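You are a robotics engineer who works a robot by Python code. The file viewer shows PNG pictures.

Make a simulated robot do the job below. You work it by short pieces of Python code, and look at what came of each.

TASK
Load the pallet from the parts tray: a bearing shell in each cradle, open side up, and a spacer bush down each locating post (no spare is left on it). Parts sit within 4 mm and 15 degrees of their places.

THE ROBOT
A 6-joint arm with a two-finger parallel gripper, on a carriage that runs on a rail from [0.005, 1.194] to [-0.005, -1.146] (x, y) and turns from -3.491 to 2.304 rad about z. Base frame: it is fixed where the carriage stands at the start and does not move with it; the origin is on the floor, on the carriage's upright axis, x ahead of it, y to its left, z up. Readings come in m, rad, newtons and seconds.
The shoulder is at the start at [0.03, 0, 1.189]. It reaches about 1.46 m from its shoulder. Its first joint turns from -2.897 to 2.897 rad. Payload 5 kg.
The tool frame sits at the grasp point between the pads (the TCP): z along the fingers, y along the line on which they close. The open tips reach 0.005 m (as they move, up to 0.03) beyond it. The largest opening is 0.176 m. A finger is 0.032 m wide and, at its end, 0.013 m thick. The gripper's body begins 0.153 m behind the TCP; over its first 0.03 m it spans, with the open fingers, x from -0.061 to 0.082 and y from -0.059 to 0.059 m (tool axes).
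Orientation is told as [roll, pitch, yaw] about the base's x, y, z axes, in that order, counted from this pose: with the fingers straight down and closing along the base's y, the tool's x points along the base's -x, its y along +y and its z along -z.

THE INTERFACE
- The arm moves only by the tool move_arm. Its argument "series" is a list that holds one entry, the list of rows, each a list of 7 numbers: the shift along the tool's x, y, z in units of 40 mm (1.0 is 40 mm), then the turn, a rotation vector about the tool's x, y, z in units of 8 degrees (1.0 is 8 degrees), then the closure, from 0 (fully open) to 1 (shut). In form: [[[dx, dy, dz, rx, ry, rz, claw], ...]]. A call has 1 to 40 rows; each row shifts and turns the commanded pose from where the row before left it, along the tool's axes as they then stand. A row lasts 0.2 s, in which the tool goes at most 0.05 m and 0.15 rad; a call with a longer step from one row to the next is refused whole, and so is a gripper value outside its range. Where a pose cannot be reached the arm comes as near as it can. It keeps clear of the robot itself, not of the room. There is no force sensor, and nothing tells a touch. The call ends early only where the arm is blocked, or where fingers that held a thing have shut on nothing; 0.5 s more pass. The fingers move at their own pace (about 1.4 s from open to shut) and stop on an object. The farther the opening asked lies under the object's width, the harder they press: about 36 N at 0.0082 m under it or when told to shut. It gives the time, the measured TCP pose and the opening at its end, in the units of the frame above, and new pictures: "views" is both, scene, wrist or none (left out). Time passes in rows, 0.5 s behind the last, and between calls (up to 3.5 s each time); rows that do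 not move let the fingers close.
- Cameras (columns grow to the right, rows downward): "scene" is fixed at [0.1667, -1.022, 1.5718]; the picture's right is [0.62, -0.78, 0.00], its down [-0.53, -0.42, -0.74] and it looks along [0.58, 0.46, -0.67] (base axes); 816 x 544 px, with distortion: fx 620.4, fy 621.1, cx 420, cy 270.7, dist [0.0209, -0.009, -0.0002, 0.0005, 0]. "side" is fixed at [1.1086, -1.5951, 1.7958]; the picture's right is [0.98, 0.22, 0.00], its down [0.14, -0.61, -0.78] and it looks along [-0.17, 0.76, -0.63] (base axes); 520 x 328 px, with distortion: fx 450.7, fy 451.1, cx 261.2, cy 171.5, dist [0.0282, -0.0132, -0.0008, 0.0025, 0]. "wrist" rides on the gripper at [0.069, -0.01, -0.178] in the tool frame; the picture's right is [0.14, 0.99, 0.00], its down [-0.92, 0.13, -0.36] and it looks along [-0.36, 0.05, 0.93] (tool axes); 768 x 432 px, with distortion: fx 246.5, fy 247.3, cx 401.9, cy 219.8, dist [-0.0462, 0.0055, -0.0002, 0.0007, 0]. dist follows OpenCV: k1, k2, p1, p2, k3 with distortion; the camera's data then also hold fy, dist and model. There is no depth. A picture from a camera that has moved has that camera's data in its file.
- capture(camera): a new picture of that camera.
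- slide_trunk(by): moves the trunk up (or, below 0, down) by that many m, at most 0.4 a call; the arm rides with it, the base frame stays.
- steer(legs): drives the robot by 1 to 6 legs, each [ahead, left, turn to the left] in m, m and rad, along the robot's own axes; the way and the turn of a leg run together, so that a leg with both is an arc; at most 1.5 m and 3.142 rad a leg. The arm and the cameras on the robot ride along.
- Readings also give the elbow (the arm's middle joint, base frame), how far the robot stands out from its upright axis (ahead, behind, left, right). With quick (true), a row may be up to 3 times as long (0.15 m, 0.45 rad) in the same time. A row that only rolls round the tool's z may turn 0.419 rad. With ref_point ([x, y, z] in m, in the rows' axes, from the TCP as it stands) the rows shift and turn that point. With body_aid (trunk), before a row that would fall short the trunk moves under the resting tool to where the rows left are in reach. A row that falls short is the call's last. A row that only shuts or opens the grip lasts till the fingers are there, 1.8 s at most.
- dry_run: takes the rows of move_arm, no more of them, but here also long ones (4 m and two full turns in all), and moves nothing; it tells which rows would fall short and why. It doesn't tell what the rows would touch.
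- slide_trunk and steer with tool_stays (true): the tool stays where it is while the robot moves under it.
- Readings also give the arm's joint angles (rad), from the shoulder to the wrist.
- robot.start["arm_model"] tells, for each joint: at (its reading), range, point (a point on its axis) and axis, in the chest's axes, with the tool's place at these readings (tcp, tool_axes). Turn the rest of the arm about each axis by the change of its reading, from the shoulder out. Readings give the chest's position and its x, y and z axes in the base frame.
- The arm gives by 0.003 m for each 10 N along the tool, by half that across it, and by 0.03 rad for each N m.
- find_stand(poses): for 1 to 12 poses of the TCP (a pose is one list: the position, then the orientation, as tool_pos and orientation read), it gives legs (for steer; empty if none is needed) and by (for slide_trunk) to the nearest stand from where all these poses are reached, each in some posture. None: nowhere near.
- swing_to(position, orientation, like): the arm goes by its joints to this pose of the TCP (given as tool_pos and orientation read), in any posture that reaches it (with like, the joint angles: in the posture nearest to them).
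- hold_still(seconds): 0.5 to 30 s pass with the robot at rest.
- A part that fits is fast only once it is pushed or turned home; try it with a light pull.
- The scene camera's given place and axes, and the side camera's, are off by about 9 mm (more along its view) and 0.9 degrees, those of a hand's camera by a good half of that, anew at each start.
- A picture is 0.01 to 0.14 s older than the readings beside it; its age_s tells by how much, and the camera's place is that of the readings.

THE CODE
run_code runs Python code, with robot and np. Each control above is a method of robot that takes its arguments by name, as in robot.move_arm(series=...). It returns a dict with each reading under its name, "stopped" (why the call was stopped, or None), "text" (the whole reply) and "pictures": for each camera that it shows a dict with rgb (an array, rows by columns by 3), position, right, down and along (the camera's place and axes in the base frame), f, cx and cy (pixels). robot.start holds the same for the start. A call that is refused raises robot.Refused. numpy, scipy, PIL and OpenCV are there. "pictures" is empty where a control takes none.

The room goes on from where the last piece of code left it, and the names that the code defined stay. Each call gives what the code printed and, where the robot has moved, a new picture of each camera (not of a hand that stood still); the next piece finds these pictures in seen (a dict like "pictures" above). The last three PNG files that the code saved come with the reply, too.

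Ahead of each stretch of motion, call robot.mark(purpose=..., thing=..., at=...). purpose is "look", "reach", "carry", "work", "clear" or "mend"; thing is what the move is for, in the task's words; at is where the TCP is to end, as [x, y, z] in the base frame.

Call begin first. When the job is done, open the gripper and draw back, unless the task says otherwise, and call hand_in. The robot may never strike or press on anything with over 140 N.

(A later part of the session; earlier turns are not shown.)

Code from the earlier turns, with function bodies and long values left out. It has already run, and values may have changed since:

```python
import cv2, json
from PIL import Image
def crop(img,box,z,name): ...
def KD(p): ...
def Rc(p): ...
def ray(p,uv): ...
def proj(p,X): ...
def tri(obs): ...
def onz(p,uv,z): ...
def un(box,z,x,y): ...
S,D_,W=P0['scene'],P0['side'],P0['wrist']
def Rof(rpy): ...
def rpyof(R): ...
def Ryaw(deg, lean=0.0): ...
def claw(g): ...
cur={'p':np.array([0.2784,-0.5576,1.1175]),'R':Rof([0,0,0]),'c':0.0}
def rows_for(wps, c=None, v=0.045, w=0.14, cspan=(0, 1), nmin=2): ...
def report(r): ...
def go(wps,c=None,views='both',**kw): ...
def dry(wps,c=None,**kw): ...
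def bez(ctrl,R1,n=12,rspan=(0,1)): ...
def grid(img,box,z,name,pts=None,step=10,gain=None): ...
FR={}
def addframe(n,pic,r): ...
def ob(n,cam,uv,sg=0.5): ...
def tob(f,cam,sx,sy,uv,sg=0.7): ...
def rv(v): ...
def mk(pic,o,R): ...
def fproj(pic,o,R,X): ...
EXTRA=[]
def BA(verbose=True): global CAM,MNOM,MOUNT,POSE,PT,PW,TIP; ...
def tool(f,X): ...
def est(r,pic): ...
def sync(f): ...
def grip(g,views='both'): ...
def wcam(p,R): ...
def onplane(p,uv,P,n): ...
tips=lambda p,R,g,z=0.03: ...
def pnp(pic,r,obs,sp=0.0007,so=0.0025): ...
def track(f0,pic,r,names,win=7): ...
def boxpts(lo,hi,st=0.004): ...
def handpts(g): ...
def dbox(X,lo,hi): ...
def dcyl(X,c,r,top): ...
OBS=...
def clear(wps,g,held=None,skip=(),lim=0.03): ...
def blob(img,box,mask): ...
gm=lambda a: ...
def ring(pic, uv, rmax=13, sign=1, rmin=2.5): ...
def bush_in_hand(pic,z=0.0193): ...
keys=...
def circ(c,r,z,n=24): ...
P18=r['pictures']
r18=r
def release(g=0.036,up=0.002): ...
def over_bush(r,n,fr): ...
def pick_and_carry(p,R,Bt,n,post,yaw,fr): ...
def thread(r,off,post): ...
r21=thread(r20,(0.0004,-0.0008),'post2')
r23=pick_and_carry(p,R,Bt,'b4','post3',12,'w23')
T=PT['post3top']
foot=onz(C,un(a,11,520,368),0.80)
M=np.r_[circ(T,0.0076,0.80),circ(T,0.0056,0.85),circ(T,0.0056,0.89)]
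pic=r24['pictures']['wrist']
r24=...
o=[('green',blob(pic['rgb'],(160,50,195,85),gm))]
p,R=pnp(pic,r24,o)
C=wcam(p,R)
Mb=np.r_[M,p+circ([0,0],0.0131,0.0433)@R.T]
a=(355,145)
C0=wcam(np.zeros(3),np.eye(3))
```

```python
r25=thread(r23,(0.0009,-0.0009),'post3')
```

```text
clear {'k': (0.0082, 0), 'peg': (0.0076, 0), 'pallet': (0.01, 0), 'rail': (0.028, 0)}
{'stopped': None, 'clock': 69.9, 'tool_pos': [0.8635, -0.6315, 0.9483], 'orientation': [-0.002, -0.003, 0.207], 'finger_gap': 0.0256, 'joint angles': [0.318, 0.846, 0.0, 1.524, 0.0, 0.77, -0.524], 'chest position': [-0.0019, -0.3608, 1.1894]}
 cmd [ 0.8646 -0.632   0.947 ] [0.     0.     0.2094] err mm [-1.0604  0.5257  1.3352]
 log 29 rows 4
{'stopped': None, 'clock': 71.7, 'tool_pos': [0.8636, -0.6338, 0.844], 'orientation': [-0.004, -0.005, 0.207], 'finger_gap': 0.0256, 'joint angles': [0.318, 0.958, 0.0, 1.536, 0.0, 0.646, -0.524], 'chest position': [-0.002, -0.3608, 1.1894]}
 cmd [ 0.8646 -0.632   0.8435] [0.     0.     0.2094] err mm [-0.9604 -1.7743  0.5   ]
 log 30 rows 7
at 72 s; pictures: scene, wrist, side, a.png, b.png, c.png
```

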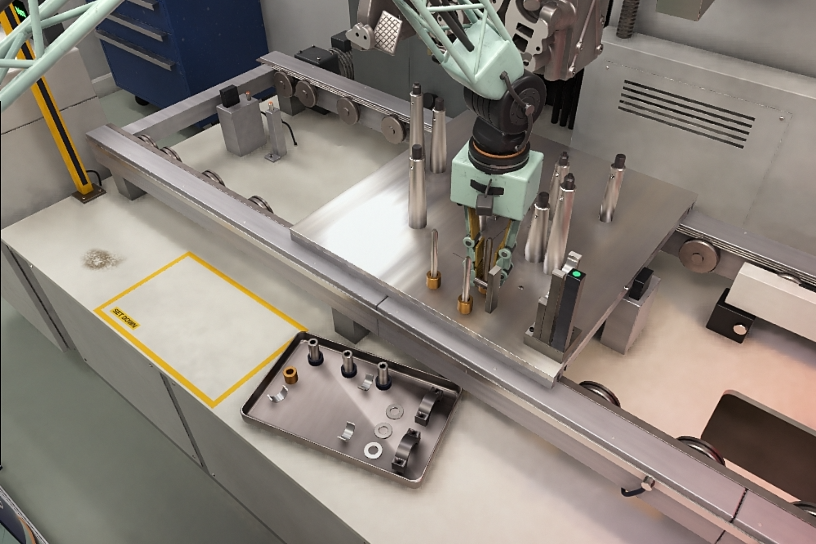

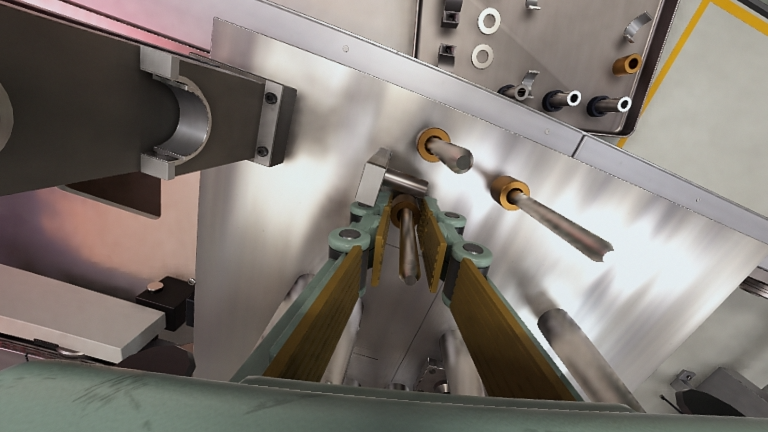

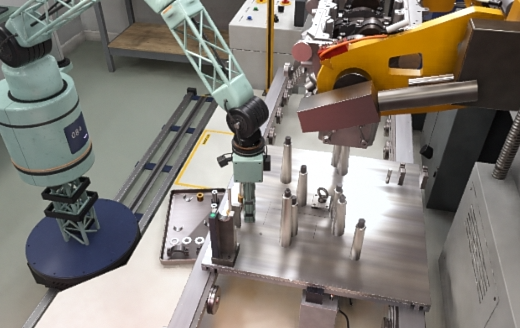

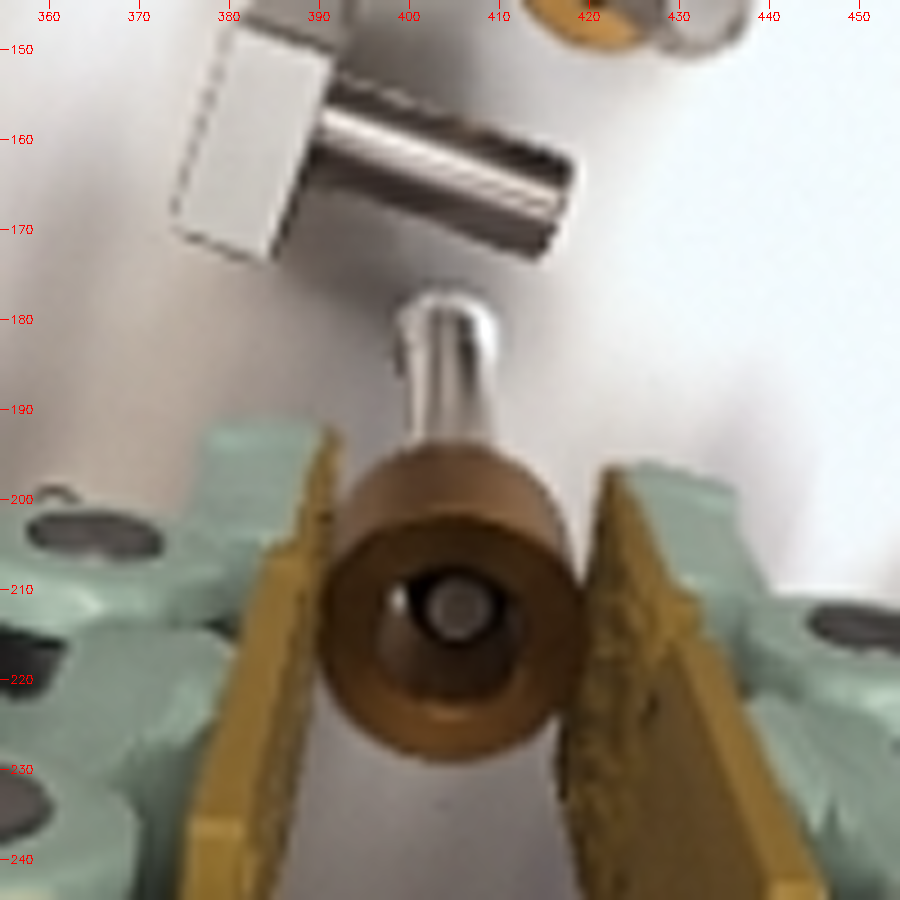

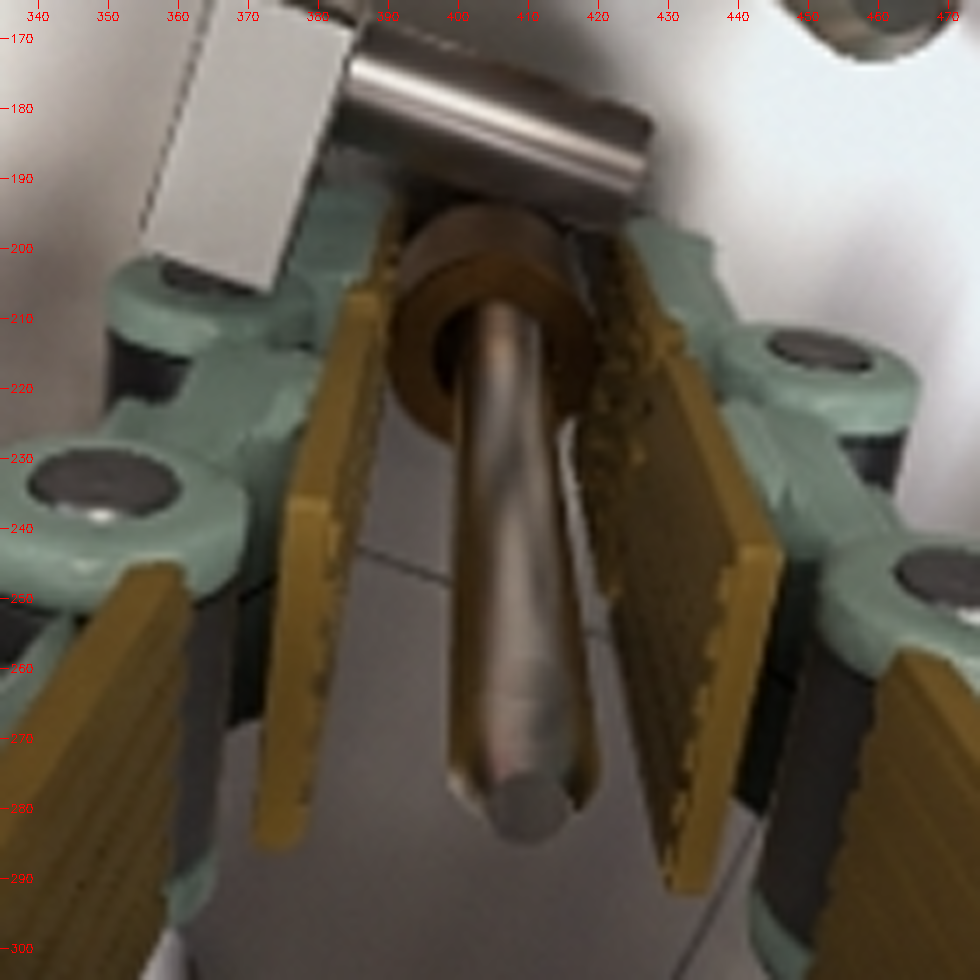

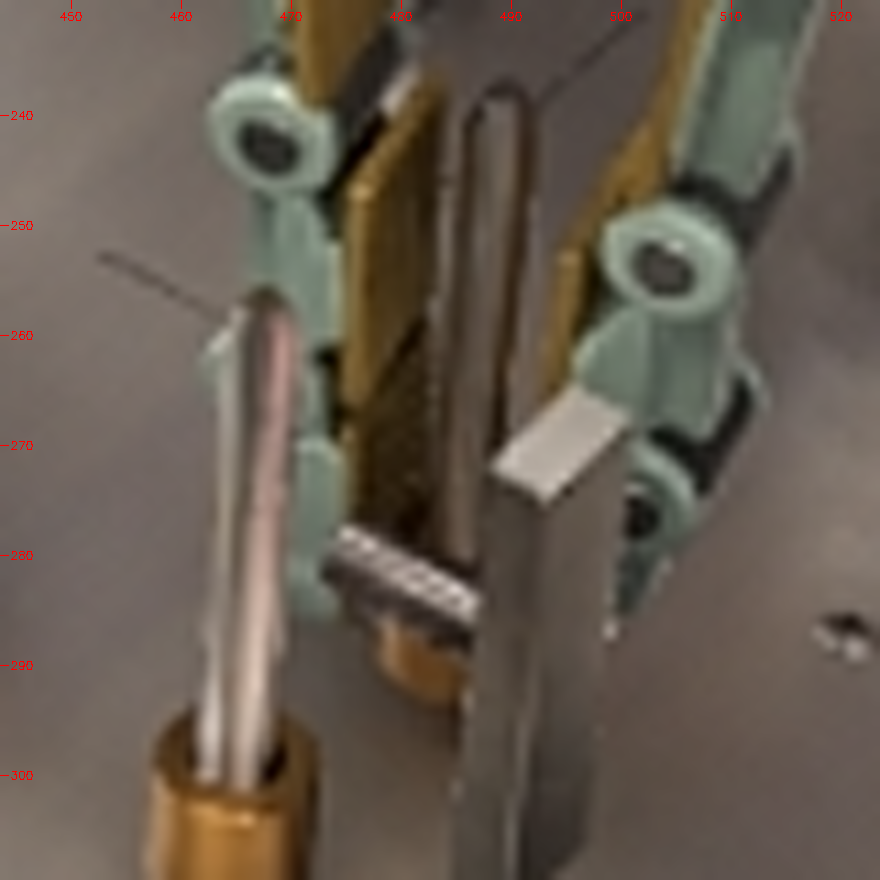

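```python
r=release(0.034,0.0)
grid(r['pictures']['wrist']['rgb'],(335,165,475,305),7,'b.png')
OBS['bp3']=lambda X:dcyl(X,PT['post3top'],.0135,.826)
cur['p'][:2]=[0.8632,-0.632];p0=cur['p'].copy();R=cur['R']
top=p0+[0,0.0005,0.115];cur['p']=top
wp=[(top,R)]+bez([top+[0,0,0.09],[0.76,-0.63,1.07]],R,n=10);cur['p']=p0
b_=clear(wp,0.034,None,skip=('floor',))
if r['finger_gap']>0.032 and min(v[0] for v in b_.values())>0.002:
    robot.mark(purpose='clear',thing='spacer bush',at=[0.76,-0.63,1.07])
    r=go(wp,0.0,v=0.028,cspan=(0.55,0.9));r26=r
    grid(r['pictures']['scene']['rgb'],(410,215,600,330),7,'c.png')
```

```text
{'stopped': None, 'clock': 72.5, 'tool_pos': [0.863, -0.633, 0.8441], 'orientation': [-0.004, -0.003, 0.207], 'finger_gap': 0.0339, 'joint angles': [0.318, 0.958, 0.0, 1.538, 0.0, 0.644, -0.524], 'chest position': [-0.0018, -0.3608, 1.1894]}
 cmd [ 0.8646 -0.632   0.8435] [0.     0.     0.2094] err mm [-1.5604 -0.9743  0.6   ]
clear {'k': (0.0069, 0), 'peg': (0.0081, 0), 'pallet': (0.0211, 0), 'post3': (0.0111, 0), 'bp3': (0.0028, 0)}
{'stopped': None, 'clock': 75.4, 'tool_pos': [0.7604, -0.6296, 1.0699], 'orientation': [-0.004, -0.001, 0.209], 'finger_gap': 0.1755, 'joint angles': [0.354, 0.607, 0.0, 1.728, -0.003, 0.801, -0.559], 'chest position': [-0.0015, -0.3608, 1.1893]}
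 cmd [ 0.76 -0.63  1.07] [0.     0.     0.2094] err mm [ 0.4  0.4 -0.1]
 log 31 rows 12
at 75 s; pictures: scene, wrist, side, b.png, c.png
```

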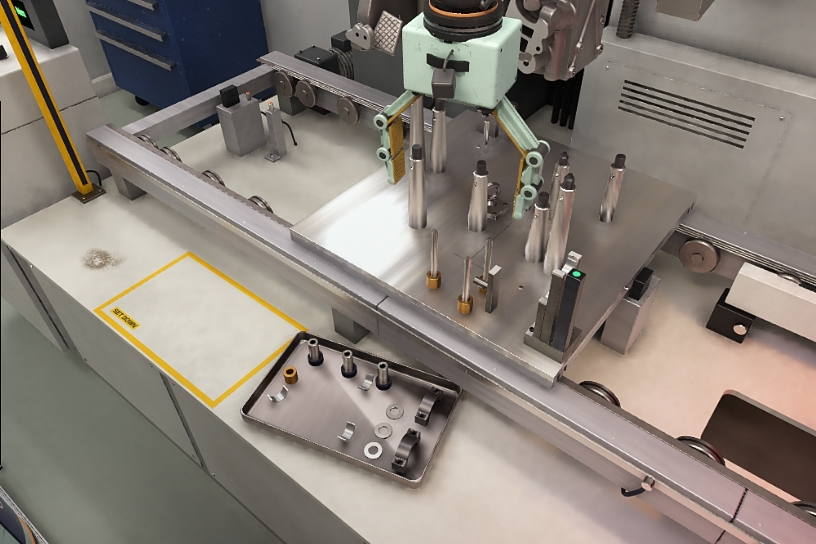

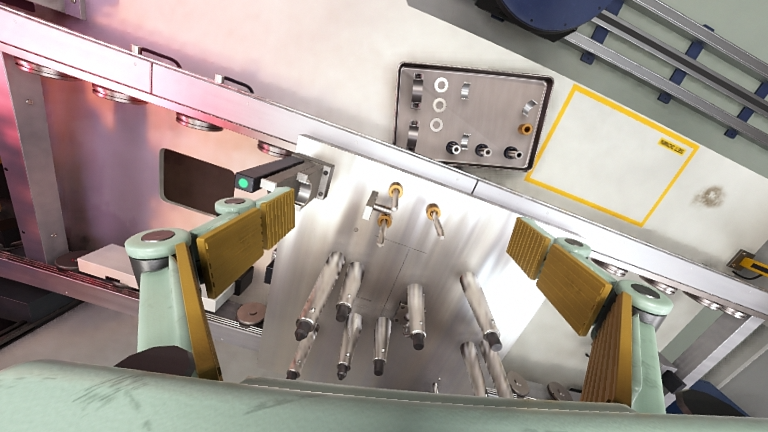

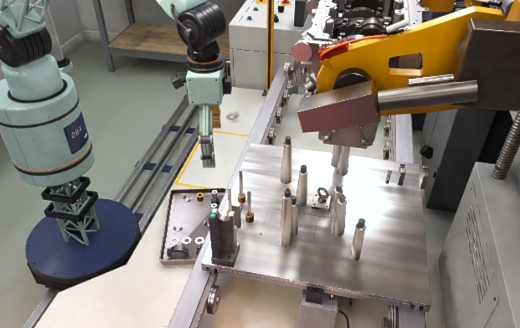

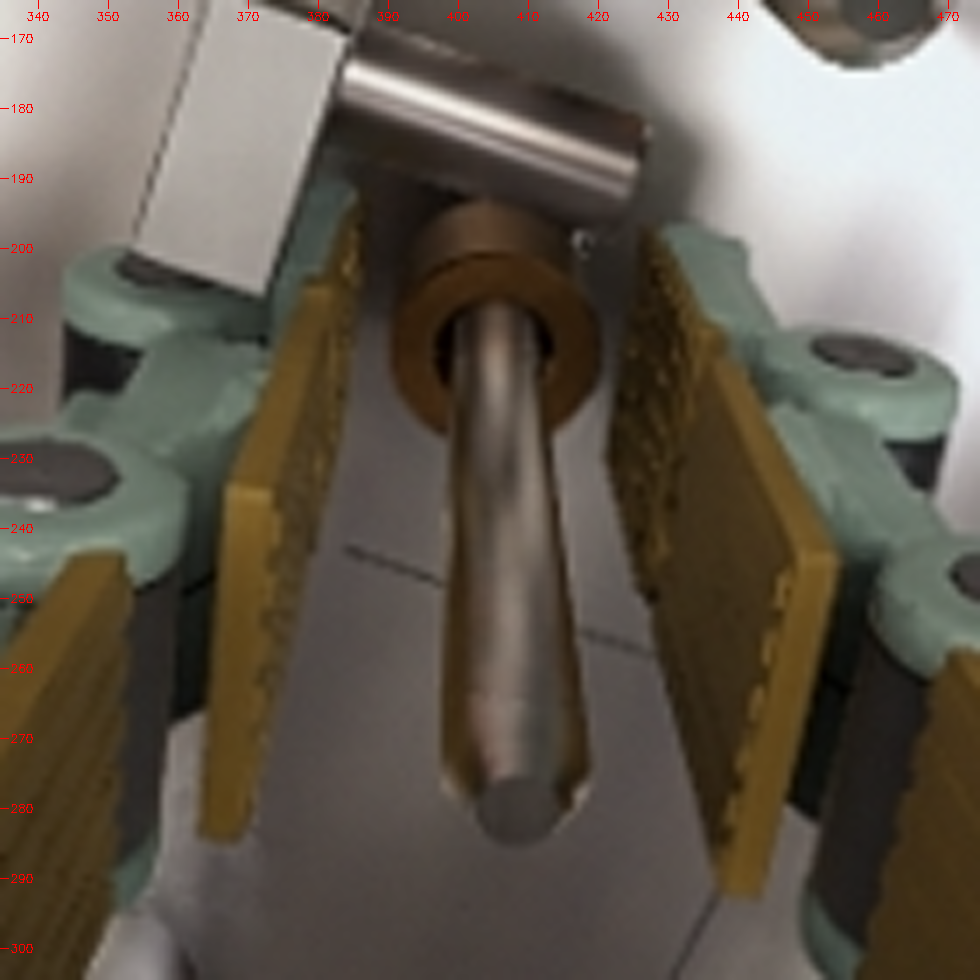

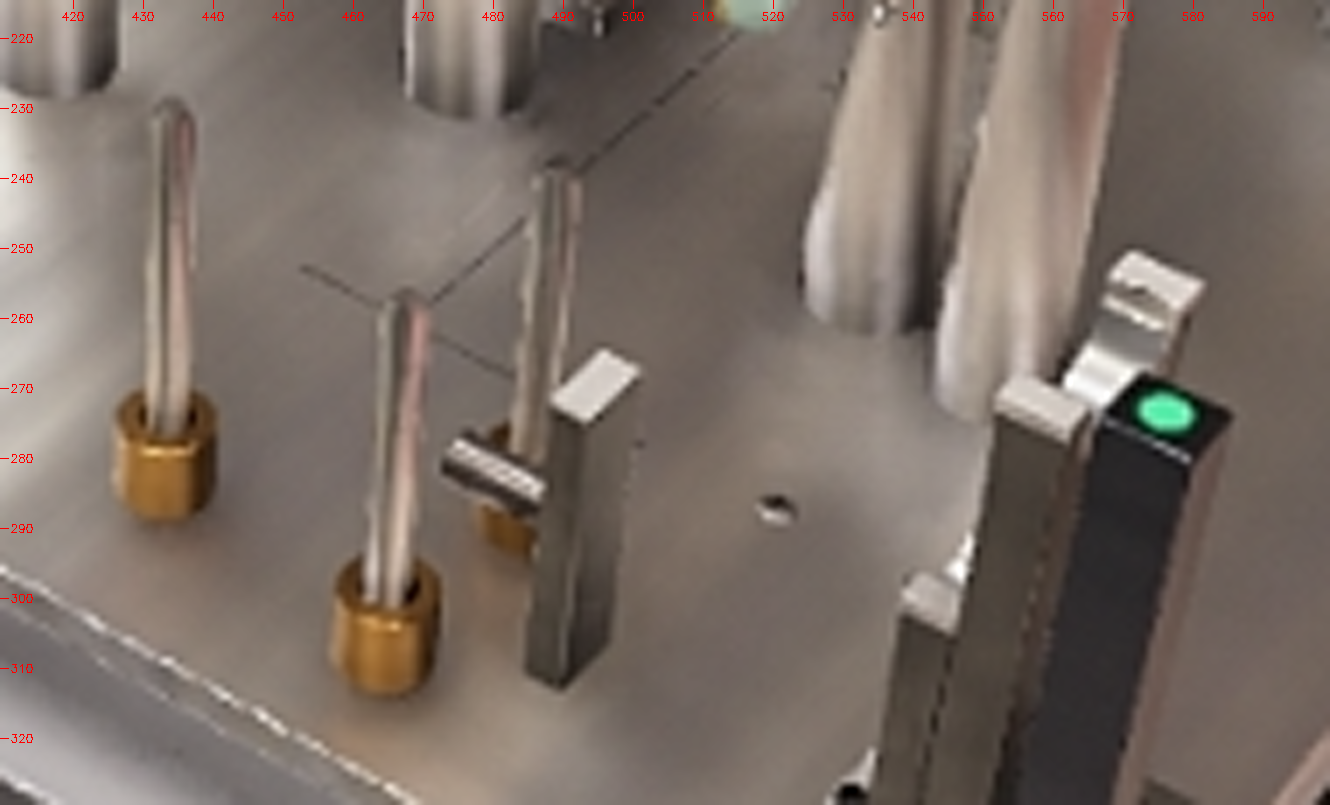

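```python
A=S['rgb'][320:495,230:475];B=seen['scene']['rgb'][320:495,230:475]
Image.fromarray(cv2.resize(np.hstack([A,B]),None,fx=3,fy=3,interpolation=cv2.INTER_CUBIC)).save('a.png')
pic=r25['pictures']['wrist'];p,R=est(r25,pic);C=wcam(p,R)
o=[(n,ring(pic,u,8,rmin=2)[0]) for n,u in(('bolt1',(271,98)),('bolt2',(263,152)))]+[('post2top',(465,161)),('post1top',(606,257)),('post3top',un((335,165),7,530,806))]
p,R=pnp(pic,r25,o);C=wcam(p,R)
cL=np.mean([PT[k] for k in PT if k[0]=='L'],0)
ide=np.array([[cL[0]+0.016*np.cos(t),y,cL[2]-0.0025-0.016*np.sin(t)] for y in(cL[1]-0.008,cL[1]+0.008) for t in np.linspace(0.1,np.pi-0.1,19)])
grid(pic['rgb'],(125,35,235,190),7,'b.png',pts=proj(C,ide),gain=0.8)
M=np.concatenate([np.r_[circ(PT[k],.013,.8005,16),circ(PT[k],.013,.8245,16)] for k in('post1top','post2top','post3top')])
grid(seen['side']['rgb'],(225,185,265,230),20,'c.png',pts=proj(CAM['D'],M))
print('short far pin',tri([(CAM['S'],un((460,85),12,322,440)),(CAM['D'],un((375,150),14,215,272))]))
```

```text
pnp rms px 0.7483495088019305 [-0.0001 -0.0004  0.0003  0.0031  0.0011  0.0031]
short far pin (array([ 1.2789, -0.3533,  0.8552]), [array([-0.2, -0.7]), array([-0.2,  0.5])])
at 75 s; pictures: a.png, b.png, c.png
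```

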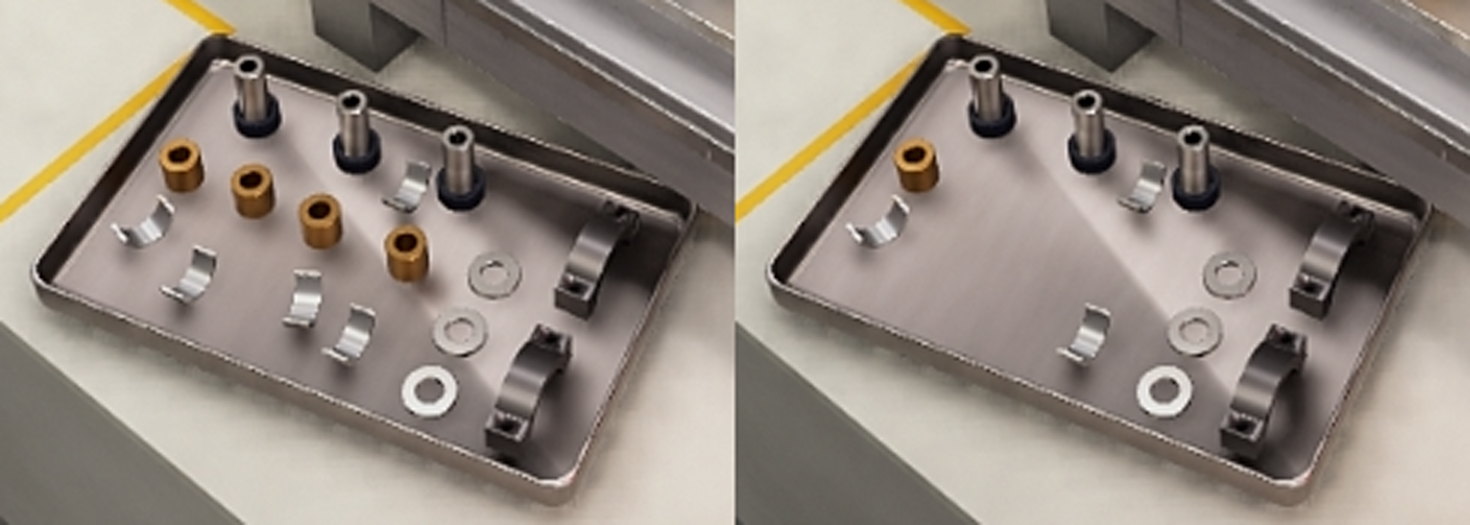

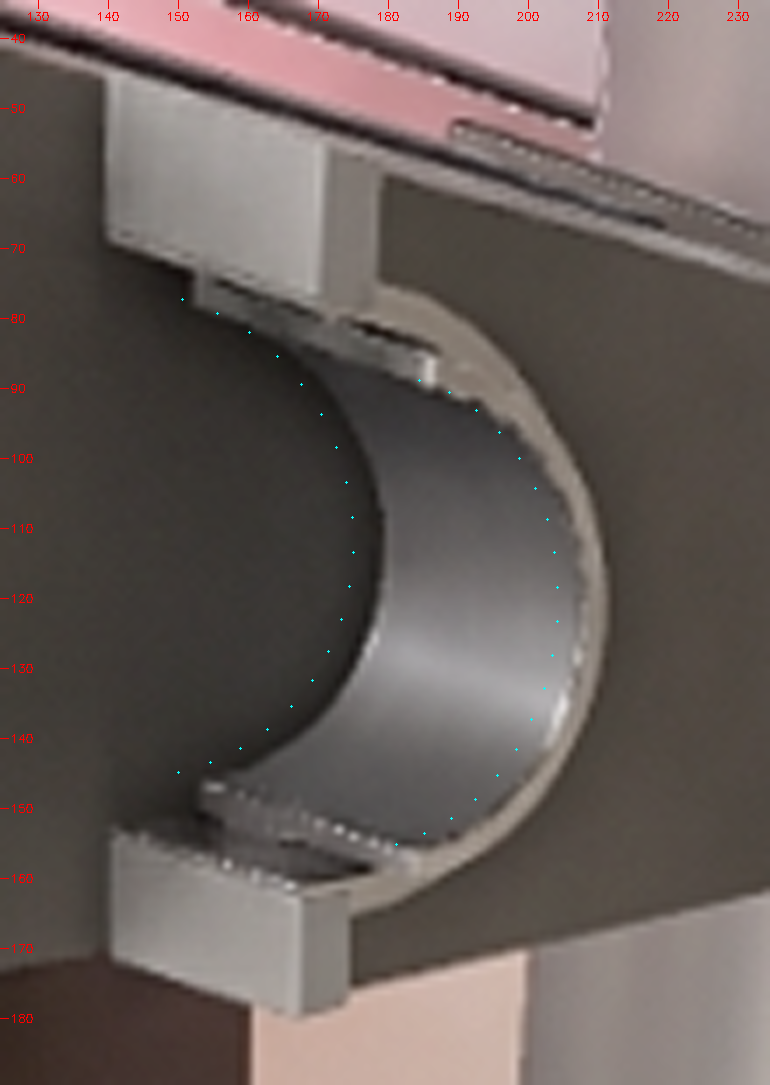

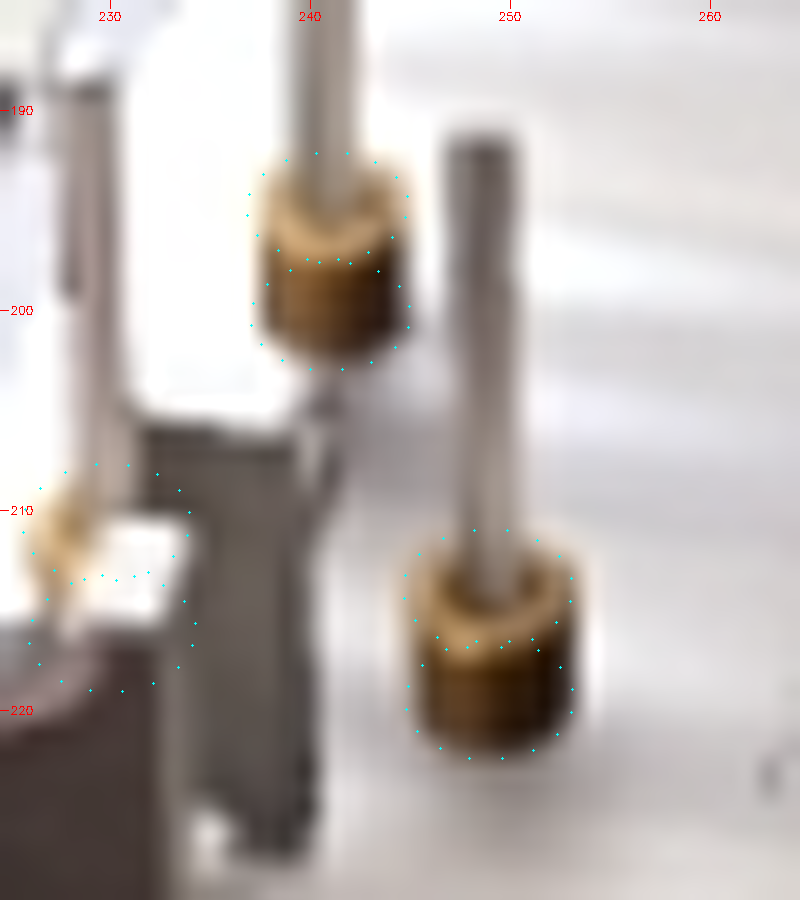

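Request:
hand_in()

```text
Handed in.
```

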